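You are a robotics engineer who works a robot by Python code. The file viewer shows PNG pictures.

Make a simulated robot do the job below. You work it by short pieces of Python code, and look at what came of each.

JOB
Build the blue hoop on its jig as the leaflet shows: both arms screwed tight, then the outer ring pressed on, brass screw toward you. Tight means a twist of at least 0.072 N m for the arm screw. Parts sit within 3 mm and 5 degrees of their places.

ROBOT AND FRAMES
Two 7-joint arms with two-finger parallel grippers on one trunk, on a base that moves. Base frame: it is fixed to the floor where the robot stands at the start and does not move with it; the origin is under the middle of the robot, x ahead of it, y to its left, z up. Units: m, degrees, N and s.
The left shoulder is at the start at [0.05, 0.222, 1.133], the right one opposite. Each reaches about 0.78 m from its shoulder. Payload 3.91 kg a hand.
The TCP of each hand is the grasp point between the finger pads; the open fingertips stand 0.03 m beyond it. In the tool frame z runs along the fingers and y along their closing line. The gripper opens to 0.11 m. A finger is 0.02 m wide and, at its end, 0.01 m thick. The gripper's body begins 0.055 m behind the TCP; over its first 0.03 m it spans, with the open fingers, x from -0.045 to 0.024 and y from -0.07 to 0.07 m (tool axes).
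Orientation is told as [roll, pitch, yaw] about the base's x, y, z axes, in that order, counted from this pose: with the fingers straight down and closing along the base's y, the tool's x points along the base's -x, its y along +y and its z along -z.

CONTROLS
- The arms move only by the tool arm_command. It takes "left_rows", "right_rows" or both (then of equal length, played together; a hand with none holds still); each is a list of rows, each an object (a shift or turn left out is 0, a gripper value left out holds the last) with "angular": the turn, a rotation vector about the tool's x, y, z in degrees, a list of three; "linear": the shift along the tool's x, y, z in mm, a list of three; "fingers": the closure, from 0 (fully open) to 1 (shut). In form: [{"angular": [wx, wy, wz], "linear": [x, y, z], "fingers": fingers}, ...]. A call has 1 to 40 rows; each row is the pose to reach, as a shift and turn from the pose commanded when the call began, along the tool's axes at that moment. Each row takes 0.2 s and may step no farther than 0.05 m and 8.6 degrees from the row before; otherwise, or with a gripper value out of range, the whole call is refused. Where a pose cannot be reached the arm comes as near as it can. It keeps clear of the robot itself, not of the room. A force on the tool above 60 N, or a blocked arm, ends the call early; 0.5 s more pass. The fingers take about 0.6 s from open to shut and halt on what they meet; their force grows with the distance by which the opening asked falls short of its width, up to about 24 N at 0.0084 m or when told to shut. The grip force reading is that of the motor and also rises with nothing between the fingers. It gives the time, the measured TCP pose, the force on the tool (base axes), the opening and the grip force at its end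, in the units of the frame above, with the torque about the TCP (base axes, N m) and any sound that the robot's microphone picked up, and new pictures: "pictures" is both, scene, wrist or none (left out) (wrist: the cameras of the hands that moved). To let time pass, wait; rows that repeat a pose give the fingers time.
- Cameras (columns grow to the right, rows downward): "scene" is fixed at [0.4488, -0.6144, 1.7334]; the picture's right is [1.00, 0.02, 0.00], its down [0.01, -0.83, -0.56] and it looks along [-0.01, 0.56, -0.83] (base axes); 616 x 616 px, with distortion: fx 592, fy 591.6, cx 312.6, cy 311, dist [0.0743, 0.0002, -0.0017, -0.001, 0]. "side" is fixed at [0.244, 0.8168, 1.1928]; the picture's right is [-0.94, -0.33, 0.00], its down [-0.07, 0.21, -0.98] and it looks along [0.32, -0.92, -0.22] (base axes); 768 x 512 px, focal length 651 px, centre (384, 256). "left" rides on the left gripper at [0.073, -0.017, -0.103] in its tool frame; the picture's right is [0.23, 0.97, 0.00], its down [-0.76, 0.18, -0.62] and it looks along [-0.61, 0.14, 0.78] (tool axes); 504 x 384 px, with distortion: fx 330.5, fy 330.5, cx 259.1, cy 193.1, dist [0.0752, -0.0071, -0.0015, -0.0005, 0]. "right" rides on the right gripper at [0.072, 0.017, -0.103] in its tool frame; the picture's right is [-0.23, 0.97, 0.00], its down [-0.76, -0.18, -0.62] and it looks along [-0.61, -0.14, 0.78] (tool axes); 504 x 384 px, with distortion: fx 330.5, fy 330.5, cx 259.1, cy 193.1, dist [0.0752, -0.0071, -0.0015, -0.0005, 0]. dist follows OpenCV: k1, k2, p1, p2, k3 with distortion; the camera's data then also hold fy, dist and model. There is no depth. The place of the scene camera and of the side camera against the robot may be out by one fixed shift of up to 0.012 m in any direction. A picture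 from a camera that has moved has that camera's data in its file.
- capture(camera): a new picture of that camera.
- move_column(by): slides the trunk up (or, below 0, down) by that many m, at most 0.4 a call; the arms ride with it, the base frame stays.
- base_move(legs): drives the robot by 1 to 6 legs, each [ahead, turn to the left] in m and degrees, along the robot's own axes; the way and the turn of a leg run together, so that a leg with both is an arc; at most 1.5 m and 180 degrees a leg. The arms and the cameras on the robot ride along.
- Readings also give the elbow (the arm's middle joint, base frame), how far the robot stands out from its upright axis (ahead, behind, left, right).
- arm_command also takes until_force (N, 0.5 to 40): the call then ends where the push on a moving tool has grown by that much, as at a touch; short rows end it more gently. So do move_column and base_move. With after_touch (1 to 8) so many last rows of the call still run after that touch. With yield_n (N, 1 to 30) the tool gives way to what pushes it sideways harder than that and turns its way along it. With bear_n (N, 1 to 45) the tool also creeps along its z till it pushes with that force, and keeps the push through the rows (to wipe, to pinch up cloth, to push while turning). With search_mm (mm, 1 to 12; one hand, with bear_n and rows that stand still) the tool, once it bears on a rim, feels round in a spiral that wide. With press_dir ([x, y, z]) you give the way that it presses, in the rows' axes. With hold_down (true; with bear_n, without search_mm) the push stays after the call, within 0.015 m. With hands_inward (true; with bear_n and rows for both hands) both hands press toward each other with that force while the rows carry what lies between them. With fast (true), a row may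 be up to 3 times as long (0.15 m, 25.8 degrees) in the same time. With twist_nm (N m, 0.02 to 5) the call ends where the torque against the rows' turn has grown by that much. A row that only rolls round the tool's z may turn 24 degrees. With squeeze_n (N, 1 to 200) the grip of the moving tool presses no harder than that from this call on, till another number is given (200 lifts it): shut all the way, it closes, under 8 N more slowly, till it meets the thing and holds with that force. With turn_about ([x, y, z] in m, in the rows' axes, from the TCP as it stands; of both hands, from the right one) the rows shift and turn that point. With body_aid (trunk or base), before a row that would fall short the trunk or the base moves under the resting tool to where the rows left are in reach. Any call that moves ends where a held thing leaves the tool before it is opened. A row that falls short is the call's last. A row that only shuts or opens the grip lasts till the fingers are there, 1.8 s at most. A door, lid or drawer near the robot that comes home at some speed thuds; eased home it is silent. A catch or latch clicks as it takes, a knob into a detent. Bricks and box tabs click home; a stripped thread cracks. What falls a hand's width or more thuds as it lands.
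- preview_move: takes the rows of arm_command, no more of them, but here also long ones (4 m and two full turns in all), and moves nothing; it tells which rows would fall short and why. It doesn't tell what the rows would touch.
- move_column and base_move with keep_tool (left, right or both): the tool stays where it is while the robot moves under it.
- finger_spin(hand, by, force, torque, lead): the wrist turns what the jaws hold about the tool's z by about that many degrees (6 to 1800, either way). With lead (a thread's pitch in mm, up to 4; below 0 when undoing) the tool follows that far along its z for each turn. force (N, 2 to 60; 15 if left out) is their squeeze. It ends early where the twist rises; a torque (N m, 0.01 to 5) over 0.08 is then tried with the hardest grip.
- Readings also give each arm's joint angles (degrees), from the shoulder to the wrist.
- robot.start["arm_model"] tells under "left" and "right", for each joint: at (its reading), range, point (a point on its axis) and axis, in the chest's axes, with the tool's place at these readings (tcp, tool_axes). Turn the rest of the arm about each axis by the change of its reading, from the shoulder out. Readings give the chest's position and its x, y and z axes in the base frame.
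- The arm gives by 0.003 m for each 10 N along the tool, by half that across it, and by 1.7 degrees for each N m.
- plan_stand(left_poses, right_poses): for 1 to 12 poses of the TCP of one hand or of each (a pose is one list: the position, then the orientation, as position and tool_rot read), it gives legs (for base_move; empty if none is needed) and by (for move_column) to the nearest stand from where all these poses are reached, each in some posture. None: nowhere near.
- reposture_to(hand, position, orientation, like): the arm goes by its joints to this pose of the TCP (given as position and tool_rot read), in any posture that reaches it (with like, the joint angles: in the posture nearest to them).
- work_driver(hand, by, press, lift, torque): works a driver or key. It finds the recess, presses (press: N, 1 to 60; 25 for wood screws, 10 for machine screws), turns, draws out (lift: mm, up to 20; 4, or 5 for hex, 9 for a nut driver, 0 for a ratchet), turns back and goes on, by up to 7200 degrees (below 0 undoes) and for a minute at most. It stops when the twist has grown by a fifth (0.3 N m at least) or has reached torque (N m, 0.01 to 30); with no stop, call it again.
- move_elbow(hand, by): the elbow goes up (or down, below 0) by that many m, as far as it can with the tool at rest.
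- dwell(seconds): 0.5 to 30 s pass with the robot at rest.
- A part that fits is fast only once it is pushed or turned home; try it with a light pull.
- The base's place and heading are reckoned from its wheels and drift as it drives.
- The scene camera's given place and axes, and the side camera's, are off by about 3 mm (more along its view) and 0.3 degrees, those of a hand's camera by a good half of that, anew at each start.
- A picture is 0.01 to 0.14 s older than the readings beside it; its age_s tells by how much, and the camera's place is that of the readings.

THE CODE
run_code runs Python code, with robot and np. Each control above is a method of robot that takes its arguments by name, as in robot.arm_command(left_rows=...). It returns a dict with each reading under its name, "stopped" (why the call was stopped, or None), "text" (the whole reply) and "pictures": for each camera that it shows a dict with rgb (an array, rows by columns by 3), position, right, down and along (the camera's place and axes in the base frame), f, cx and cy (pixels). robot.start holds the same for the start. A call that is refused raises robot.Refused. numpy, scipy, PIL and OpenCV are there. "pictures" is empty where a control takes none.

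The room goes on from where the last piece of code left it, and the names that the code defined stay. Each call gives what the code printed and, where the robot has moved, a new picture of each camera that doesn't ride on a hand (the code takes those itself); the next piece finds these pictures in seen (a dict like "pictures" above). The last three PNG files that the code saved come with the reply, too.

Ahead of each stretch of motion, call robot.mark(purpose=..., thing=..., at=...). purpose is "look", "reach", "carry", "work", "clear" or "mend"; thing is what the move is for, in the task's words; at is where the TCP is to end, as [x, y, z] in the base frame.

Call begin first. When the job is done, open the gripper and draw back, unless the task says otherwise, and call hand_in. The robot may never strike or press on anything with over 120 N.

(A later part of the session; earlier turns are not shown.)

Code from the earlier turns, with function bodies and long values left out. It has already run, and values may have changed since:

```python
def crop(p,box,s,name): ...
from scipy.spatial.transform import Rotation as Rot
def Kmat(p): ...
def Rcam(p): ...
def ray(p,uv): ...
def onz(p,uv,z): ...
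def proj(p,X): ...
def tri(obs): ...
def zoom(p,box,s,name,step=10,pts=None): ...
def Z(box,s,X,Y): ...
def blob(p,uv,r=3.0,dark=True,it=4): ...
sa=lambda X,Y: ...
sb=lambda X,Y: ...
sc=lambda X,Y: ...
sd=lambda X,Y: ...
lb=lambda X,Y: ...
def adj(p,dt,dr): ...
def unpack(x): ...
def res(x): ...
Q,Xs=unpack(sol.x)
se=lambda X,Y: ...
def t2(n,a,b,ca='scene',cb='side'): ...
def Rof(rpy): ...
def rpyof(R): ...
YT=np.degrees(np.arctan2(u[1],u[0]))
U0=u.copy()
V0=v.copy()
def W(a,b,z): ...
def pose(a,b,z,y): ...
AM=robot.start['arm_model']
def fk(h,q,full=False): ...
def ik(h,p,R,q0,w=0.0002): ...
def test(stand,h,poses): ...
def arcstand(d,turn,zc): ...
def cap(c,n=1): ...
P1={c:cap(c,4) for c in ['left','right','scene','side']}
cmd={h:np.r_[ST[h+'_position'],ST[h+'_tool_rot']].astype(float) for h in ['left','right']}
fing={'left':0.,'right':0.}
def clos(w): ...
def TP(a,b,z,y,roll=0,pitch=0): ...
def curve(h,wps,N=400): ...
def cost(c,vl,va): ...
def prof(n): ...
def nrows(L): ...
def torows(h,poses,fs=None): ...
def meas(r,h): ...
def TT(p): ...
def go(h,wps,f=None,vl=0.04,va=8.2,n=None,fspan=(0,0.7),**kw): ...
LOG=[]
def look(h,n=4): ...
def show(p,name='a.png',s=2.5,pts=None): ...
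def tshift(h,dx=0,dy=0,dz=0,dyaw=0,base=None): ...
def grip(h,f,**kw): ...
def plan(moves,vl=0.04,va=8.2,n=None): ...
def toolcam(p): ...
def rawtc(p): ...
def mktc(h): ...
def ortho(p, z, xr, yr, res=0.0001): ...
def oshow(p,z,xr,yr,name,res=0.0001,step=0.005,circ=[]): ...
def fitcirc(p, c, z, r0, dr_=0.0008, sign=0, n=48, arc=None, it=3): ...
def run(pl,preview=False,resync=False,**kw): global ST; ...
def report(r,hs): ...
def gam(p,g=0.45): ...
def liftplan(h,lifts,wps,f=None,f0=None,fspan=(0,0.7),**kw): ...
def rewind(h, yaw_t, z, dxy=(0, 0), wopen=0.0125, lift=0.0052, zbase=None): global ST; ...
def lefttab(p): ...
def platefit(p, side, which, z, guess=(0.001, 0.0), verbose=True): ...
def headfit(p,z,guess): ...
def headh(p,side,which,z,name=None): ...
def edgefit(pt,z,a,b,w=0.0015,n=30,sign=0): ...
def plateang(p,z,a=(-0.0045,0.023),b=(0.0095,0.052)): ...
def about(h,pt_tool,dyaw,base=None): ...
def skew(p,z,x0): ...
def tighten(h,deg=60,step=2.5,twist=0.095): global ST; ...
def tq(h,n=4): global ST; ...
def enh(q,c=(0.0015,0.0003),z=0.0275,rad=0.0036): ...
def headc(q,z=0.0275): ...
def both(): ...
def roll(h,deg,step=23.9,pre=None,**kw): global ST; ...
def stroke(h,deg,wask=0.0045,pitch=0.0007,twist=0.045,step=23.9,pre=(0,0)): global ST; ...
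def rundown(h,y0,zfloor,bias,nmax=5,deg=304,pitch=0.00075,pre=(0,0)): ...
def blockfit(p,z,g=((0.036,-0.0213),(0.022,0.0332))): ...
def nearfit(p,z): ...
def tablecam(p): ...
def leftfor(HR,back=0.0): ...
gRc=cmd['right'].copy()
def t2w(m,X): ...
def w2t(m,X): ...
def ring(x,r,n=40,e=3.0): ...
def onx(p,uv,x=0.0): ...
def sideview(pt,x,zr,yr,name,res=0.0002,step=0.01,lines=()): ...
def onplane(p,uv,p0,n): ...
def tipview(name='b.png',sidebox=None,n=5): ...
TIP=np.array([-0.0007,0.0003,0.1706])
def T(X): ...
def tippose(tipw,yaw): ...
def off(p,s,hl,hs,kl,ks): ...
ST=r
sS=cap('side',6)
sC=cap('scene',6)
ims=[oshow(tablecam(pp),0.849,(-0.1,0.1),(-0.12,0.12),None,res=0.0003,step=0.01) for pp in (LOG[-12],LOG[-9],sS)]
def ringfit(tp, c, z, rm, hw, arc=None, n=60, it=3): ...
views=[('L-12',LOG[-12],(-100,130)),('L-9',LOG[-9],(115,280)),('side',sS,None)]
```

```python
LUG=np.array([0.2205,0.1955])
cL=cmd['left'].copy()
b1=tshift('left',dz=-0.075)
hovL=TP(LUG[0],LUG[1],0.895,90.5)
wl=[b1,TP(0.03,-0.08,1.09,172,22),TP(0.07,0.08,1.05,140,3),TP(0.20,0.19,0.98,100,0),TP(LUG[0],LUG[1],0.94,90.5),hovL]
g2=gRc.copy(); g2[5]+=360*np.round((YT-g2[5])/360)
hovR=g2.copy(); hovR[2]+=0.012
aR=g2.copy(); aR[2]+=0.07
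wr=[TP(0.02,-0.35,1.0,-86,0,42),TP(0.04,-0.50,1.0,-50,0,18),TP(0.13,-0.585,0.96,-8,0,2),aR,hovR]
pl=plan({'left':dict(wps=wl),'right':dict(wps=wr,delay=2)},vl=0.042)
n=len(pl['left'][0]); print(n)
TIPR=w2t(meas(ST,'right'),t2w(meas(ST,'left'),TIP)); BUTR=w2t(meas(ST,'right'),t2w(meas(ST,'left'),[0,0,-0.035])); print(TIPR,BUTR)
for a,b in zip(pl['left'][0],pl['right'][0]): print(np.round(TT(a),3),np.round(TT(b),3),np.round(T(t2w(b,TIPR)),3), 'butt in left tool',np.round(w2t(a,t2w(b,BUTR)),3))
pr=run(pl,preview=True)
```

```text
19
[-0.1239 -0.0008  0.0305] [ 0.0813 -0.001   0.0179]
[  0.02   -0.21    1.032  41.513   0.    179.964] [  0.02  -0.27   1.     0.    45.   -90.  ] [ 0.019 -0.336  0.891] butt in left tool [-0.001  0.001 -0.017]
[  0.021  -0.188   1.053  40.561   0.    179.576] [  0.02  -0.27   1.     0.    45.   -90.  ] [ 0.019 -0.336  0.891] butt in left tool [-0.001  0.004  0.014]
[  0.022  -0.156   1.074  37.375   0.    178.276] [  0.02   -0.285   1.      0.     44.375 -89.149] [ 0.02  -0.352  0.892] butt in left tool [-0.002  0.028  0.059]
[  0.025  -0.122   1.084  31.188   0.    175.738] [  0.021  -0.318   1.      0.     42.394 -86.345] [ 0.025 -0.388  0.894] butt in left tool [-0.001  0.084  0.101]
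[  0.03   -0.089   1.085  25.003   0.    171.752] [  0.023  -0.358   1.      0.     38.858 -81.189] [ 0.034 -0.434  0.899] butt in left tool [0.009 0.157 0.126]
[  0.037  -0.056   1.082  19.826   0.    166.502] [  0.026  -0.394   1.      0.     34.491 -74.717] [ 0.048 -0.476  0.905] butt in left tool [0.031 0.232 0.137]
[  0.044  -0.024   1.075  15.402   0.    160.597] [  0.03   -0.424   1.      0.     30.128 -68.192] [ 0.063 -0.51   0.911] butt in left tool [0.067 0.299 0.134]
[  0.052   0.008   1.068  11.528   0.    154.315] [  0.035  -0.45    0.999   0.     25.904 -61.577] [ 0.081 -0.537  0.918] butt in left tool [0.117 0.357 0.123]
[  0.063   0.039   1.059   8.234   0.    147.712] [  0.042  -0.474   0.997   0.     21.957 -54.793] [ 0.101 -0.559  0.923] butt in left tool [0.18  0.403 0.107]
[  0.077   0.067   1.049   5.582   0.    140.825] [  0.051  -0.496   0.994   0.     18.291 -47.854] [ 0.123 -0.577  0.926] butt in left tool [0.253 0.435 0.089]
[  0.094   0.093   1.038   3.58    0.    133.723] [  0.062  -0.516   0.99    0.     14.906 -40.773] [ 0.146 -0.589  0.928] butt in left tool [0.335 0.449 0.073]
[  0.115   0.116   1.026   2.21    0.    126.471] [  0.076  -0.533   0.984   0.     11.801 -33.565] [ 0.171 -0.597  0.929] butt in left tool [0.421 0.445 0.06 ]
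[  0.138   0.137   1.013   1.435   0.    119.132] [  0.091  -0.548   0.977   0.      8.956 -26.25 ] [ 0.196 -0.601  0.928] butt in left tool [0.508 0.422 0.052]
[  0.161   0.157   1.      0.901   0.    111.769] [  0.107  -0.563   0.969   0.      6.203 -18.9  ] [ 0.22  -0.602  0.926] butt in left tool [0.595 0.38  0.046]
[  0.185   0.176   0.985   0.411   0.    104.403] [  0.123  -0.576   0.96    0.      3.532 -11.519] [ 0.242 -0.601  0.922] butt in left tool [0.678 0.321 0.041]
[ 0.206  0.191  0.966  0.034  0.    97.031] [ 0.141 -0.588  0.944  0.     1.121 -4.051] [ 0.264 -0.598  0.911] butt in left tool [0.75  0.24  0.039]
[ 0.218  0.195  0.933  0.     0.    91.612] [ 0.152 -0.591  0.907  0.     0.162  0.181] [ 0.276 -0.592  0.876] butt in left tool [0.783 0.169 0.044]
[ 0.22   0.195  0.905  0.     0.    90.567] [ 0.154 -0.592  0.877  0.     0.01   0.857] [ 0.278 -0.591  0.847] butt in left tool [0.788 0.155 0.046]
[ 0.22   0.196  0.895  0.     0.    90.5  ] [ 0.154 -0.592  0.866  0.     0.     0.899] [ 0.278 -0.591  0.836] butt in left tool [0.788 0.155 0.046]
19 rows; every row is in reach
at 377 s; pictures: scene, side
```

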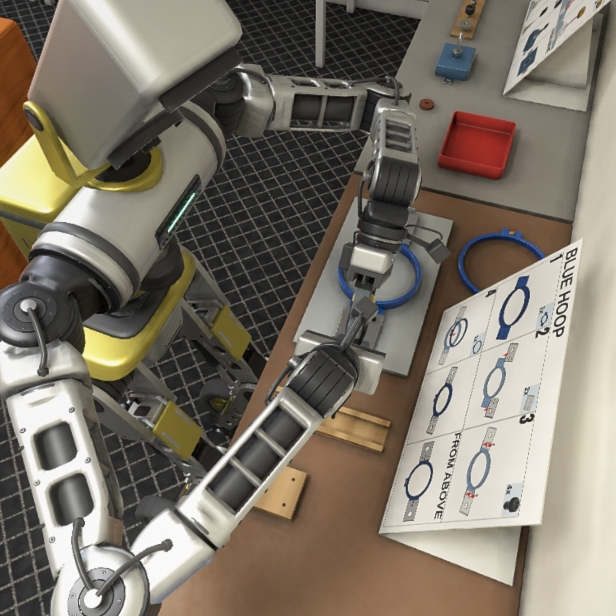

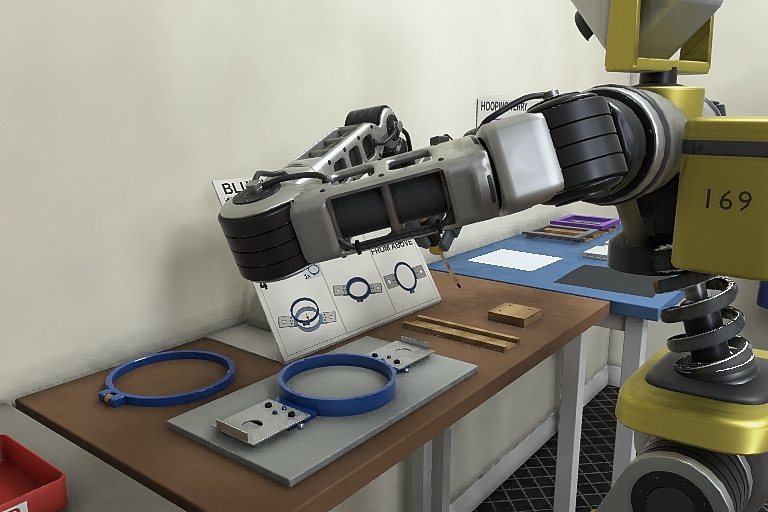

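```python
pl=plan({'left':dict(wps=wl),'right':dict(wps=wr,delay=3)},vl=0.042)
fo=clos(0.062)
Lp=np.vstack([cmd['left'],pl['left'][0]]); Rp=np.vstack([cmd['right'],pl['right'][0]])
robot.mark(purpose='carry',thing='screwdriver back to its place (right hand); left hand reaches for the outer ring',at=[float(x) for x in hovR[:3]])
r=run({'left':(Lp,np.full(len(Lp),fo)),'right':(Rp,None)})
pr_=look('right',4); pl_=look('left',4)
show(pr_,'a.png',2); show(pl_,'b.png',2)
```

```text
left at [ 0.22    0.1924  0.8945 -0.2     0.2    90.4995] err mm [-1.5 -2.7 -0.5] F [-0.5, -0.8, 0.3] Tq [0.01, 0.03, -0.06] w 0.062 g 0.0 q [76.0, 44.8, -75.1, 46.2, -100.5, 86.5, -88.0]
right at [ 0.1542 -0.5915  0.8658  0.      0.2     0.8995] err mm [ 0.2  0.5 -0.7] F [0.6, 0.8, -0.3] Tq [-0.01, 0.01, -0.02] w 0.0267 g 23.8 q [72.8, 52.6, -81.7, 76.4, -98.7, 82.5, -158.3]
t 382.2 | left joints allow a turn about the tool's z of: [80.0, -260.0] / right joints allow a turn about the tool's z of: [330.0, -10.0]
at 382 s; pictures: scene, side, a.png, b.png
```

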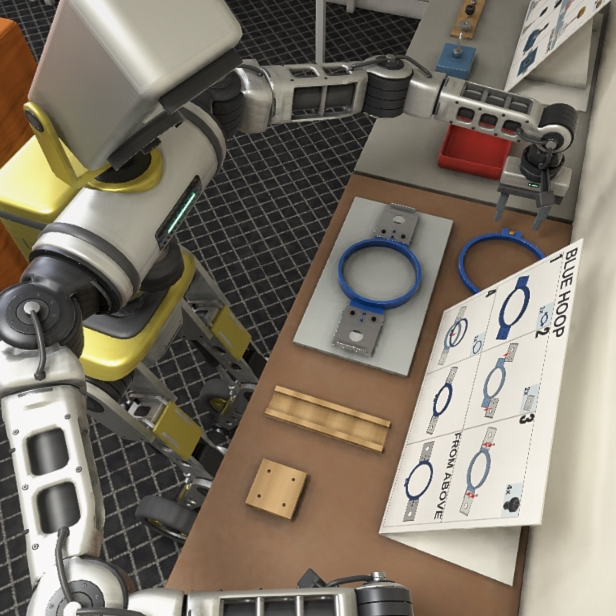

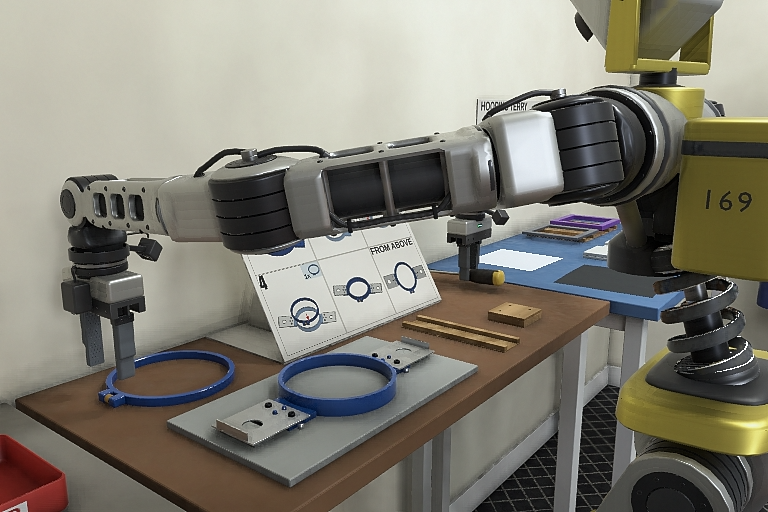

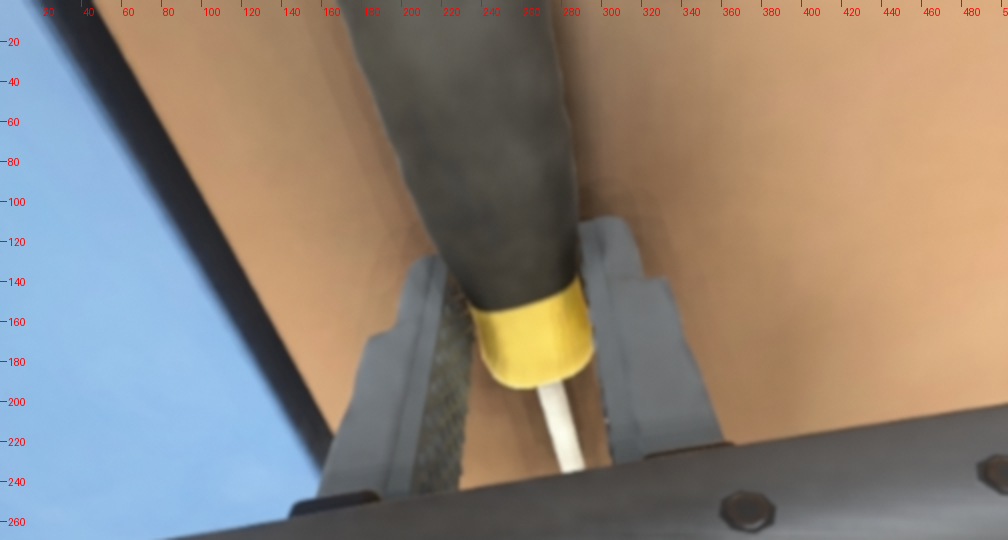

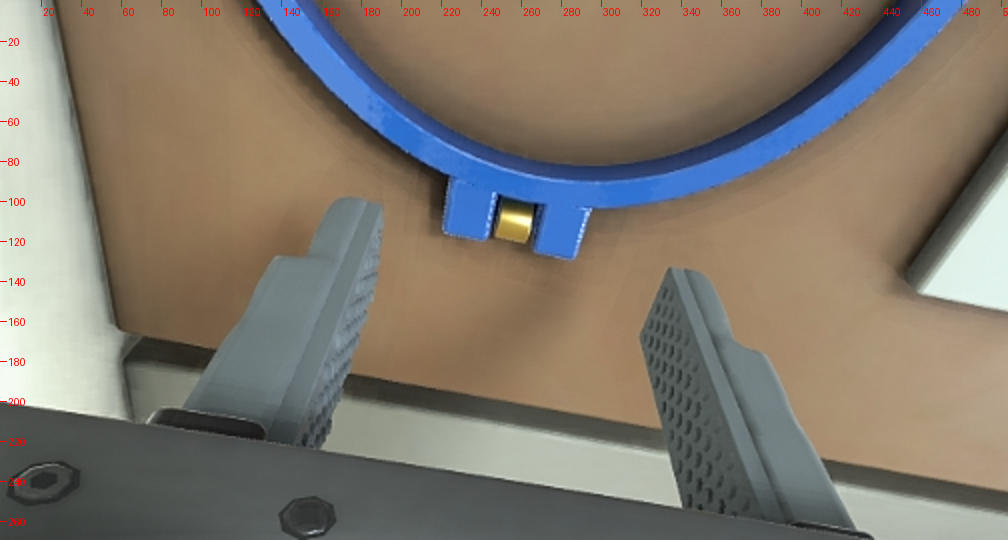

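```python
tp=tablecam(pl_)
for z in (0.830,0.831,0.832,0.833):
    a=fitcirc(tp,(0.221,0.102),z,0.0783,0.002,0,arc=(42,135)); b=fitcirc(tp,(0.221,0.102),z,0.0858,0.002,0,arc=(42,135))
    print(z,np.round(a*1000,1),np.round(b*1000,1))
oshow(tp,0.831,(0.185,0.255),(0.165,0.215),None,res=0.0001,step=0.005).save('oa.png')
X,e=tri([(pl_,(221.5,116.2)),(sS,(98.0,392.5))]); print(T(X),e)
X,e=tri([(pl_,(287.3,129.2)),(sS,(113.8,399.5))]); print(T(X),e)
zoom(pl_,(205,75,305,140),10,'ob.png',10)
```

```text
0.83 [222.5 104.2  75.2   0.1] [221.5 103.5  86.9   0.1]
0.831 [219.2  95.8  83.6   0.4] [221.6 103.5  86.4   0.1]
0.832 [219.7 110.1  72.2   0.3] [221.7 103.6  85.9   0.1]
0.833 [221.8 103.7  78.3   0. ] [221.8 103.7  85.4   0.1]
[0.2385 0.2033 0.8317] [np.float64(0.4), np.float64(0.4)]
[0.2018 0.2022 0.8319] [np.float64(0.3), np.float64(0.3)]
at 382 s; pictures: oa.png, ob.png
```

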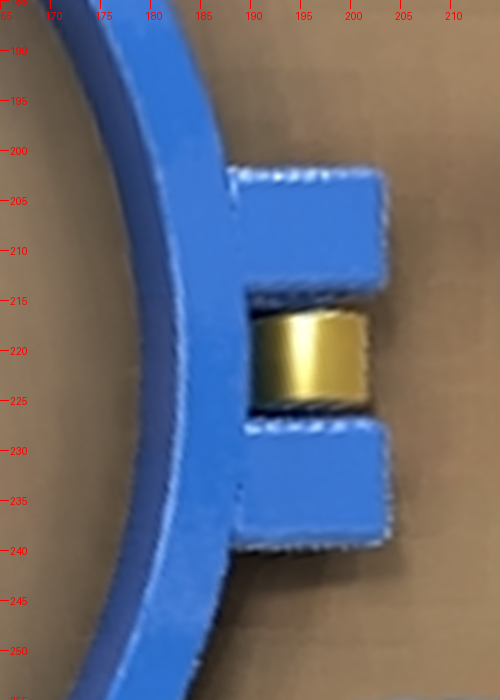

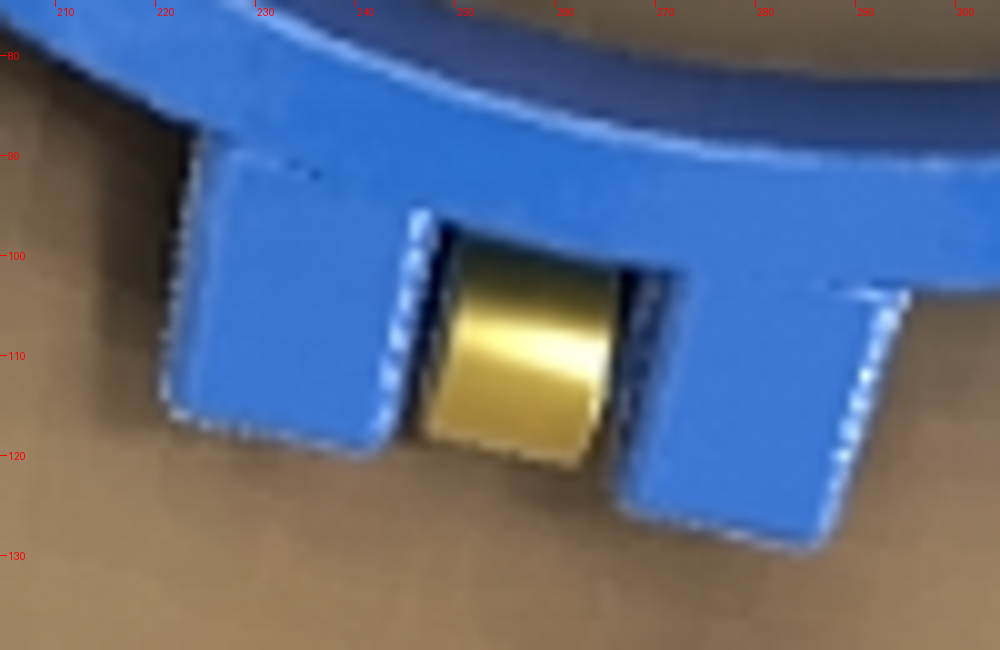

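```python
m=pl_['meas']; tm=TT(m)
gL=cmd['left'].copy(); gL[:3]+=(0.2206-tm[0])*U0+(0.1982-tm[1])*V0+np.array([0,0,0.8528-tm[2]]); gL[5]=YT+90.7
w1=gL.copy(); w1[2]+=0.025
dR=g2.copy(); dR[2]-=0.0003
robot.mark(purpose='reach',thing='outer ring, by its lugs (left hand); screwdriver set down (right hand)',at=[float(x) for x in gL[:3]])
r=run(plan({'left':dict(wps=[w1,gL],f=clos(0.054)),'right':dict(wps=[dR])},vl=0.014))
pr_=look('right',3); pl_=look('left',4)
show(pr_,'a.png',2); show(pl_,'b.png',2)
tc=toolcam(pl_)
zt=pl_['meas'][2]-0.832
oshow(tc,zt,(-0.03,0.03),(-0.04,0.04),None,res=0.0001,step=0.005).save('oa.png'); print(zt)
```

```text
left at [ 0.2214  0.1987  0.853  -0.2     0.2    90.4995] err mm [-0.6 -2.5 -0.3] F [-0.5, -0.2, 0.6] Tq [-0.01, 0.02, 0.0] w 0.0545 g 0.1 q [72.6, 41.8, -75.3, 39.5, -100.3, 81.7, -91.7]
right at [ 0.1539 -0.5911  0.8547  0.1     0.2     0.8995] err mm [-0.   0.9  0.5] F [-0.7, -0.6, 1.1] Tq [-0.02, 0.05, -0.04] w 0.0267 g 24.0 q [71.7, 52.1, -82.0, 75.6, -99.1, 81.2, -158.6]
t 383.4 | left joints allow a turn about the tool's z of: [80.0, -260.0] / right joints allow a turn about the tool's z of: [330.0, -10.0]
0.02100000000000002
at 383 s; pictures: scene, side, a.png, b.png, oa.png
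```

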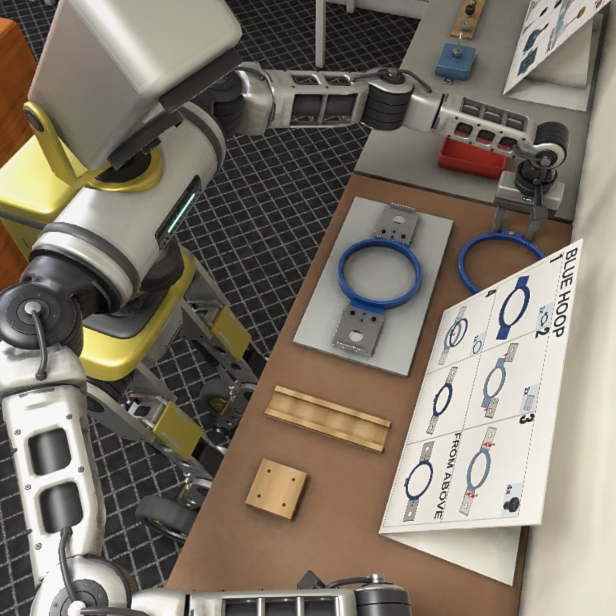

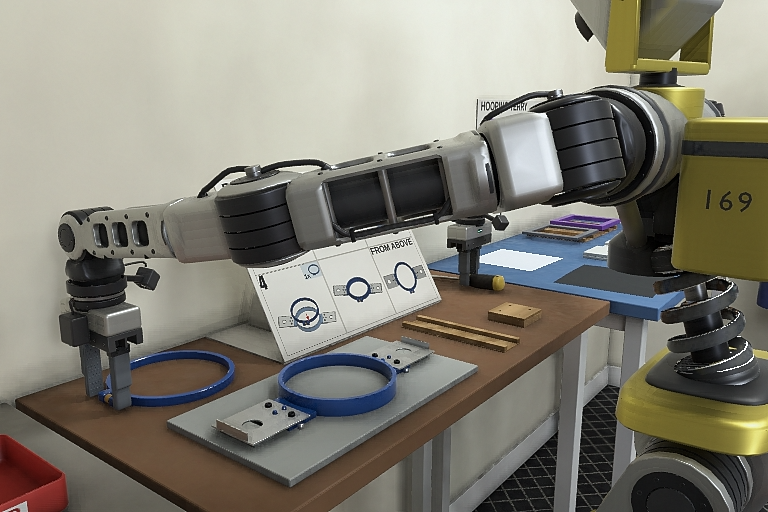

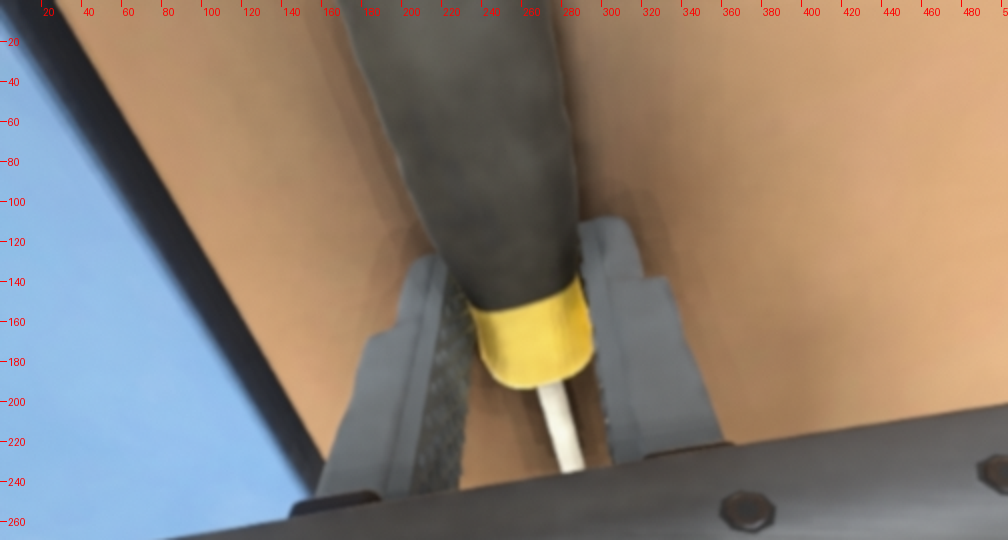

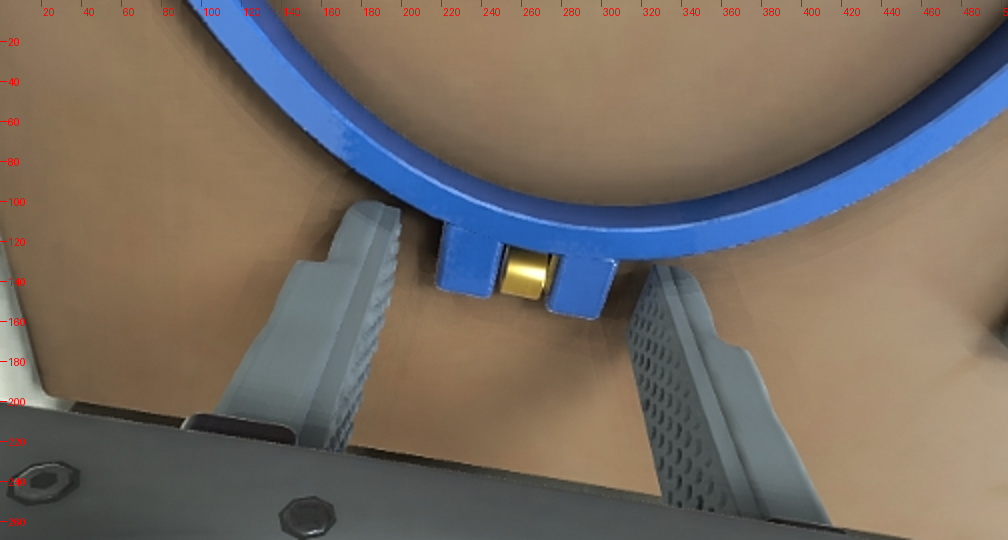

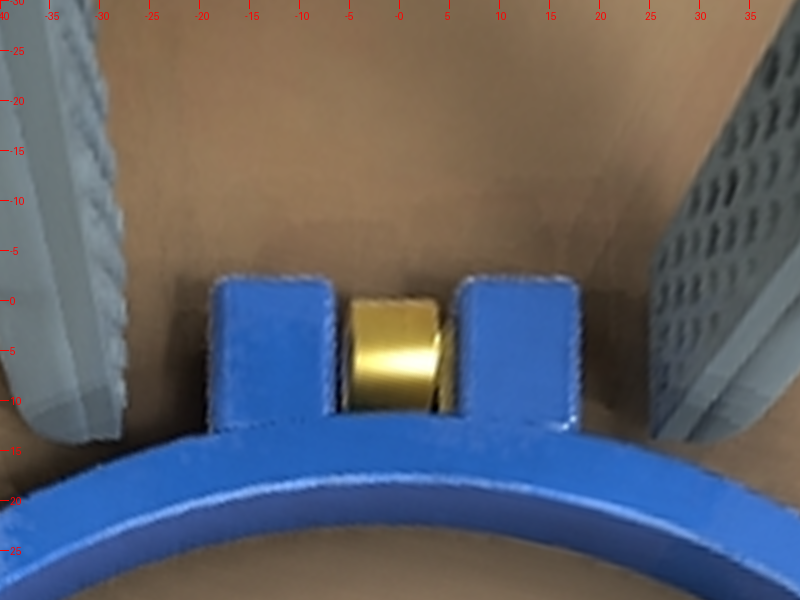

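```python
s2=cap('side',6); s2.update({k:Q['side'][k] for k in ['position','right','down','along']})
m=pl_['meas']; w=0.0545/2
pts=[t2w(m,[x,y,0.03]) for x in (-0.01,0.01) for y in (-w-0.008,-w,w,w+0.008)]
zoom(s2,(75,370,145,420),16,'a.png',10,pts=proj(s2,pts))
for z in (0.020,0.021,0.022,0.023,0.024):
    a=fitcirc(tc,(0.0965,0),z,0.0858,0.002,0,arc=(135,225)); b=fitcirc(tc,(a[0],a[1]),z,a[2]-0.0072,0.001,0,arc=(135,225))
    e1=edgefit(tc,z,(0.0,-0.0188),(0.010,-0.0188)); e2=edgefit(tc,z,(0.0,0.0183),(0.010,0.0183))
    print(z,np.round(a*1000,1),np.round(b*1000,1),np.round(1000*(e2[0][1]+e2[1][1]-e1[0][1]-e1[1][1])/2,2))
pprev=[q for q in LOG if q['cam']=='left'][-2]; tp=tablecam(pprev)
for z in (0.831,0.832):
    e1=edgefit(tp,z,(0.2017,0.191),(0.2017,0.201)); e2=edgefit(tp,z,(0.2396,0.191),(0.2396,0.201)); print(z,np.round(1000*(e2[0][0]+e2[1][0]-e1[0][0]-e1[1][0])/2,2))
X,e=tri([(pprev,(221.5,116.2)),(pl_,(218.0,143.5))]); print(T(X),e)
```

```text
0.02 [96.3 -0.5 84.5  0.1] [95.5 -0.7 76.9  0. ] 36.77
0.021 [96.3 -0.4 85.1  0.1] [95.7 -0.5 77.6  0. ] 37.22
0.022 [96.6 -0.2 85.8  0.1] [95.9 -0.4 78.2  0. ] 37.56
0.023 [96.9 -0.1 86.6  0.1] [96.1 -0.3 78.8  0. ] 37.85
0.024 [97.   0.  87.2  0.1] [96.3 -0.1 79.4  0. ] 38.16
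0.831 37.87
0.832 37.63
[0.2397 0.2166 0.8055] [np.float64(0.7), np.float64(0.7)]
at 383 s; pictures: a.png
```

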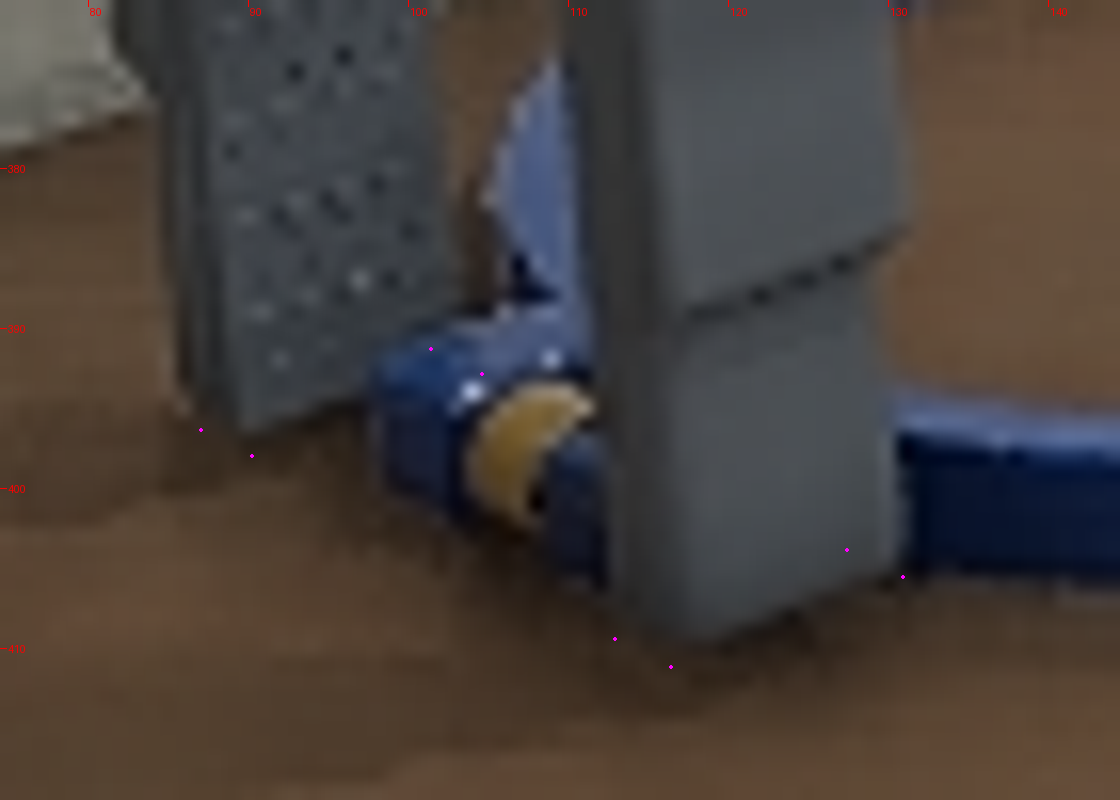

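```python
gL2=tshift('left',dx=0.0008,dy=-0.0003,dz=0.0025)
robot.mark(purpose='reach',thing='outer ring, by its lugs (left hand); right hand lets go of the screwdriver',at=[float(x) for x in gL2[:3]])
r=run({'left':(np.array([gL2,gL2]),[fing['left'],1.0]),'right':(np.array([cmd['right'],cmd['right']]),[clos(0.030),clos(0.046)])})
pr_=look('right',3); pl_=look('left',4)
show(pr_,'a.png',2); show(pl_,'b.png',2)
tc=toolcam(pl_); pG=pl_
for z in (0.019,0.020,0.021):
    a=fitcirc(tc,(0.0955,0),z,0.0858,0.002,0,arc=(132,228)); b=fitcirc(tc,(a[0],a[1]),z,a[2]-0.0075,0.001,0,arc=(132,228))
    print(z,np.round(a*1000,1),np.round(b*1000,1))
```

```text
left at [ 0.2215  0.199   0.8527 -0.2     0.2    90.4995] err mm [-0.4 -1.5  1.9] F [0.3, 0.2, -0.6] Tq [0.0, -0.02, 0.01] w 0.0367 g 24.2 q [72.4, 41.6, -75.3, 39.2, -100.3, 81.5, -91.7]
right at [ 0.1546 -0.5916  0.8546  0.1     0.2     0.8995] err mm [0.5 0.2 0.4] F [0.0, 0.5, 0.0] Tq [0.0, 0.0, -0.02] w 0.0458 g 0.0 q [71.6, 52.1, -82.0, 75.5, -99.1, 81.1, -158.6]
t 384.5 | left joints allow a turn about the tool's z of: [80.0, -260.0] / right joints allow a turn about the tool's z of: [330.0, -10.0]
0.019 [95.9 -0.1 85.5  0.1] [95.3 -0.2 78.   0. ]
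0.02 [96.   0.  86.2  0.1] [95.5 -0.1 78.6  0. ]
0.021 [96.2  0.2 86.8  0.1] [95.7  0.1 79.2  0. ]
at 385 s; pictures: scene, side, a.png, b.png
```

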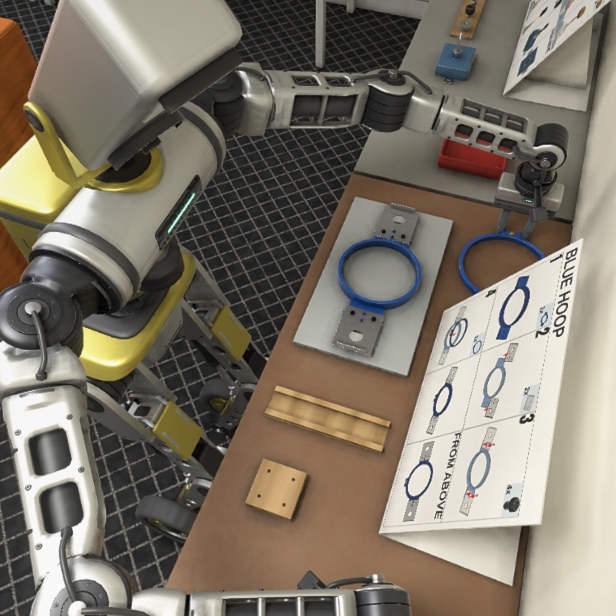

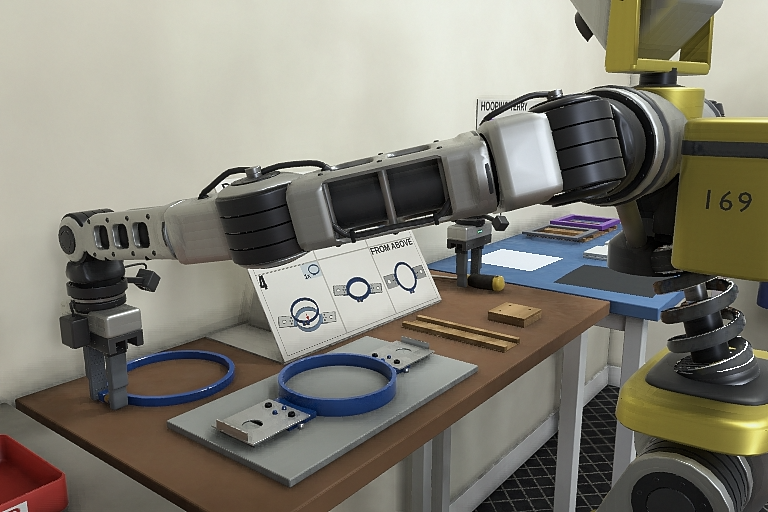

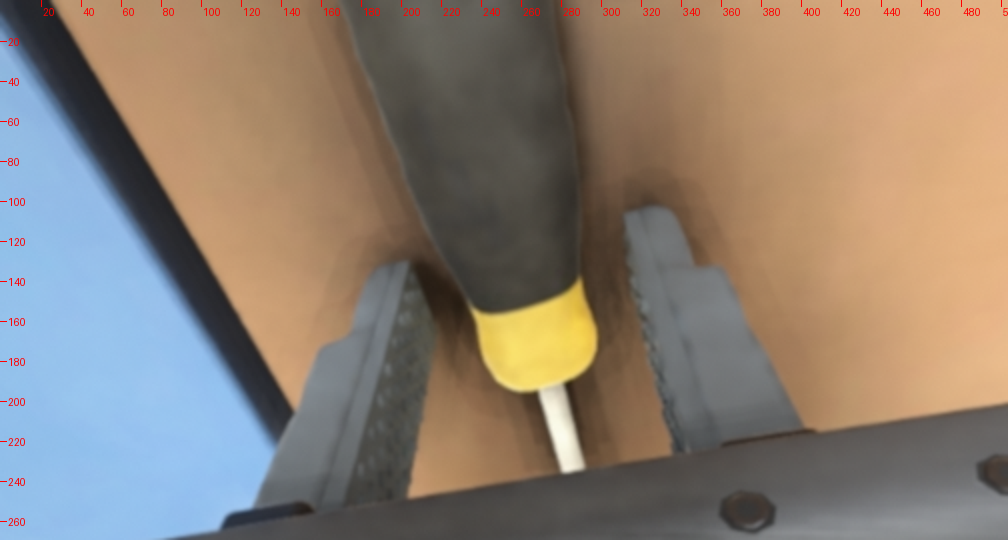

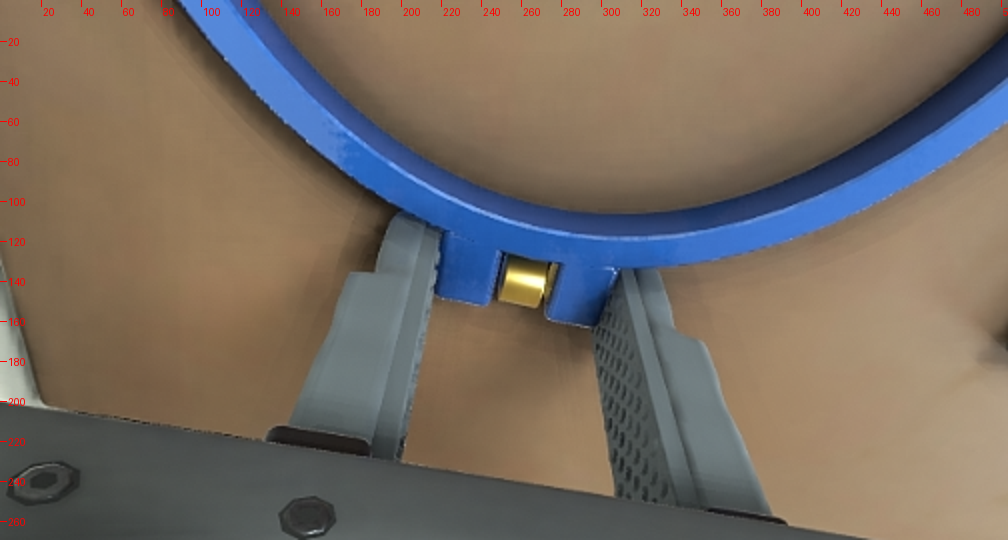

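```python
RC=np.array([0.0957,0.0,0.020])
def ringpose(a,b,z,yaw_t,pitch=0):
    p=TP(a,b,z,yaw_t,0,pitch); p[:3]-=Rof(p[3:])@np.array([RC[0],RC[1],0]); return p
cL=cmd['left'].copy()
l1=cL.copy(); l1[2]+=0.05
wl=[l1,ringpose(0.17,0.112,0.925,108),ringpose(0.07,0.10,0.925,145),ringpose(0.0,0.02,0.925,176),ringpose(0.0005,0,0.905,180)]
pl=plan({'left':dict(wps=wl)},vl=0.04)
for a in pl['left'][0]:
    c=T(t2w(a,RC)); print(np.round(TT(a),3),np.round(c,3),'leaflet gap',round(np.hypot(max(0.134+0.568*(c[2]-0.012-0.82)-c[0],0),c[1]+0.031)-0.086,3))
pr=run(pl,preview=True)
fin=ringpose(0.0005,0,0.868,180)
pr=run({'left':(np.vstack([pl['left'][0],fin]),None)},preview=True)
Rb=Rot.from_euler('z',-20,degrees=True).as_matrix()
ch=np.array(ST['chest position']); q0=np.array(ST['left_joint angles'])
for a in list(pl['left'][0][::2])+[fin]:
    q0,e1,e2=ik('left',Rb.T@(a[:3]-ch),Rb.T@Rof(a[3:]),q0); print(np.round(q0),round(e1,2),round(e2,2))
print(AM['left']['range'])
```

```text
[ 0.22   0.201  0.865  0.     0.    90.902] [0.222 0.105 0.845] leaflet gap 0.05
[ 0.209  0.201  0.895  0.     0.    93.436] [0.214 0.105 0.875] leaflet gap 0.05
[  0.175   0.202   0.915   0.      0.    100.632] [0.193 0.108 0.895] leaflet gap 0.053
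[  0.139   0.198   0.921   0.      0.    108.776] [0.17  0.107 0.901] leaflet gap 0.052
[  0.105   0.19    0.924   0.      0.    116.921] [0.148 0.105 0.904] leaflet gap 0.053
[  0.072   0.181   0.925   0.      0.    125.065] [0.127 0.102 0.905] leaflet gap 0.056
[  0.04    0.169   0.925   0.      0.    133.21 ] [0.105 0.099 0.905] leaflet gap 0.062
[  0.01    0.152   0.925   0.      0.    141.355] [0.084 0.092 0.905] leaflet gap 0.067
[ -0.018   0.13    0.925   0.      0.    149.499] [0.064 0.082 0.905] leaflet gap 0.072
[ -0.044   0.102   0.925   0.      0.    157.644] [0.045 0.066 0.905] leaflet gap 0.077
[ -0.066   0.069   0.924   0.      0.    165.621] [0.027 0.046 0.904] leaflet gap 0.081
[ -0.085   0.035   0.92    0.      0.    173.38 ] [0.01  0.024 0.9  ] leaflet gap 0.085
[ -0.094   0.009   0.911   0.      0.    178.49 ] [0.001 0.007 0.891] leaflet gap 0.084
[ -0.095   0.      0.905   0.      0.    180.   ] [0.001 0.    0.885] leaflet gap 0.081
14 rows; left hand would fall short: row 12, 13, 14 (row 12: joint 4 at its end (1 is at the shoulder); short by 0.006 m and 1.0 degrees; the last pose is in reach with the trunk moved by 0.05 m; with body_aid the robot looks for a place from which the rows are in reach)
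15 rows; left hand would fall short: row 12, 13, 14, 15 (row 12: joint 4 at its end (1 is at the shoulder); short by 0.006 m and 1.0 degrees; another posture of the arm reaches the last pose; with body_aid the robot looks for a place from which the rows are in reach)
[  73.   43.  -75.   42. -100.   83.  -90.] 0.0 0.0
[ 74.  57. -74.  66. -99.  89. -71.] 0.01 0.0
[ 71.  71. -73.  89. -96.  89. -45.] 0.01 0.0
[ 69.  82. -74. 108. -94.  86. -20.] 0.0 0.0
[ 68.  89. -76. 124. -95.  84.   7.] 0.0 0.0
[ 67.  88. -76. 139. -98.  84.  39.] 0.0 0.0
[  70.   76.  -85.  143. -102.   86.   67.] 14.14 1.67
[  65.   73.  -91.  143. -114.   81.   73.] 4.54 0.5
[[-66.0, 170.0], [-23.0, 147.0], [-147.0, 147.0], [2.0, 144.0], [-164.0, 164.0], [-115.0, 115.0], [-172.0, 172.0]]
at 385 s; pictures: scene, side
```

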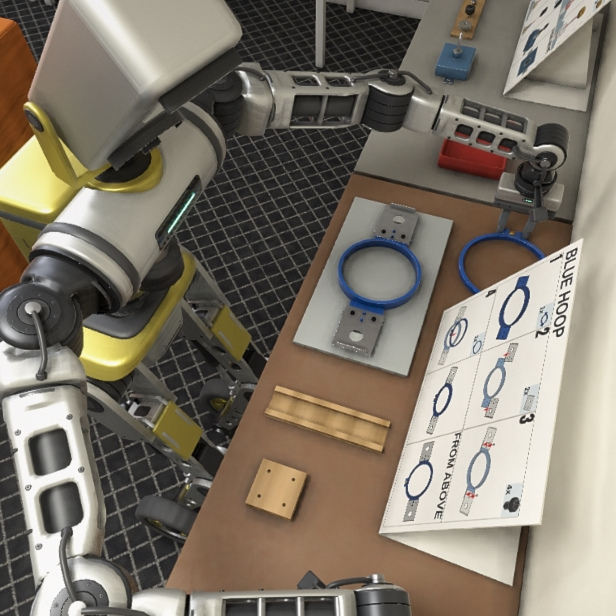

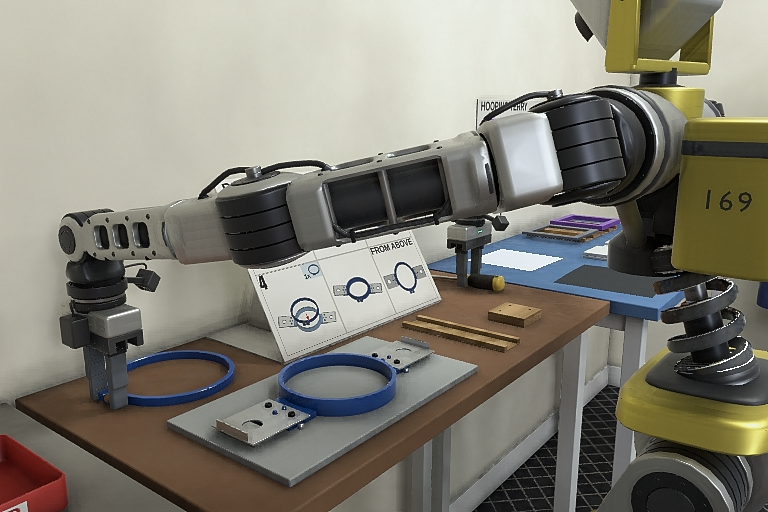

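```python
print(ST['trunk travel left (down, up)'],ST['chest position'])
for dz in (0.05,0.07,0.085):
    for z in (0.92,0.905,0.89,0.868):
        a=ringpose(0.0005,0,z,180)
        q,e1,e2=ik('left',Rb.T@(a[:3]-ch-[0,0,dz]),Rb.T@Rof(a[3:]),np.array([65,80,-80,138,-105,81,70.])); print(dz,z,np.round(q,1),round(e1,2),round(e2,2))
```

```text
[-0.396, 0.086] [0.1572, -0.0261, 1.1535]
0.05 0.92 [  62.2   72.8  -87.4  143.  -113.6   82.5   72.7] 5.19 0.57
0.05 0.905 [  58.1   72.6  -87.   143.  -117.8   81.4   73.3] 0.02 0.0
0.05 0.89 [  56.2   71.8  -88.4  141.4 -120.7   79.7   73.4] 0.0 0.0
0.05 0.868 [  53.5   70.5  -90.2  138.7 -124.7   77.2   73.4] 0.0 0.0
0.07 0.92 [  57.5   72.4  -87.5  142.5 -118.8   80.8   73.4] 0.0 0.0
0.07 0.905 [  55.6   71.5  -88.8  140.8 -121.7   79.1   73.4] 0.0 0.0
0.07 0.89 [  53.8   70.6  -90.1  139.  -124.3   77.4   73.4] 0.0 0.0
0.07 0.868 [  51.2   69.1  -91.6  136.  -127.8   74.9   73.5] 0.0 0.0
0.085 0.92 [  55.6   71.5  -88.8  140.8 -121.7   79.1   73.4] 0.0 0.0
0.085 0.905 [  53.8   70.6  -90.1  139.  -124.3   77.4   73.4] 0.0 0.0
0.085 0.89 [  52.    69.6  -91.2  137.  -126.8   75.7   73.5] 0.0 0.0
0.085 0.868 [  49.6   67.9  -92.6  133.9 -130.    73.2   73.5] 0.0 0.0
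at 385 s; pictures: none, as the robot has not moved
```

```python
robot.mark(purpose='carry',thing='outer ring (lift it with the trunk)',at=[float(x) for x in cmd['left'][:3]+[0,0,0.075]])
mb={h:meas(ST,h) for h in cmd}
r=robot.move_column(by=0.075); ST=r
for h in cmd: cmd[h][2]+=0.075
report(r,['left','right']); print(r['chest position'],r['trunk travel left (down, up)'])
pl_=look('left',4); s2=cap('side',5); s2.update({k:Q['side'][k] for k in ['position','right','down','along']})
show(pl_,'b.png',2)
m=pl_['meas']; an=np.linspace(0,2*np.pi,36,endpoint=False)
circ=np.c_[RC[0]+0.0858*np.cos(an),0.0858*np.sin(an),np.full(36,0.02)]
zoom(s2,(70,260,250,370),7,'a.png',10,pts=proj(s2,t2w(m,circ)))
```

```text
left at [ 0.2225  0.1982  0.9249 -0.2     0.2    90.4995] err mm [ 0.3 -2.5 -0.9] F [-1.0, 0.4, -0.3] Tq [-0.01, -0.01, -0.01] w 0.0367 g 24.3 q [72.5, 41.6, -76.2, 39.3, -99.7, 81.1, -91.7]
right at [ 0.1532 -0.5908  0.9288  0.1     0.2     0.8995] err mm [-0.5  1.4 -0.4] F [0.0, 0.3, 0.9] Tq [0.04, 0.03, 0.0] w 0.0458 g 0.2 q [72.4, 52.1, -83.4, 75.6, -98.5, 80.4, -158.4]
t 386.0 | 
[0.1567, -0.0267, 1.2298] [-0.471, 0.011]
at 386 s; pictures: scene, side, b.png, a.png
```

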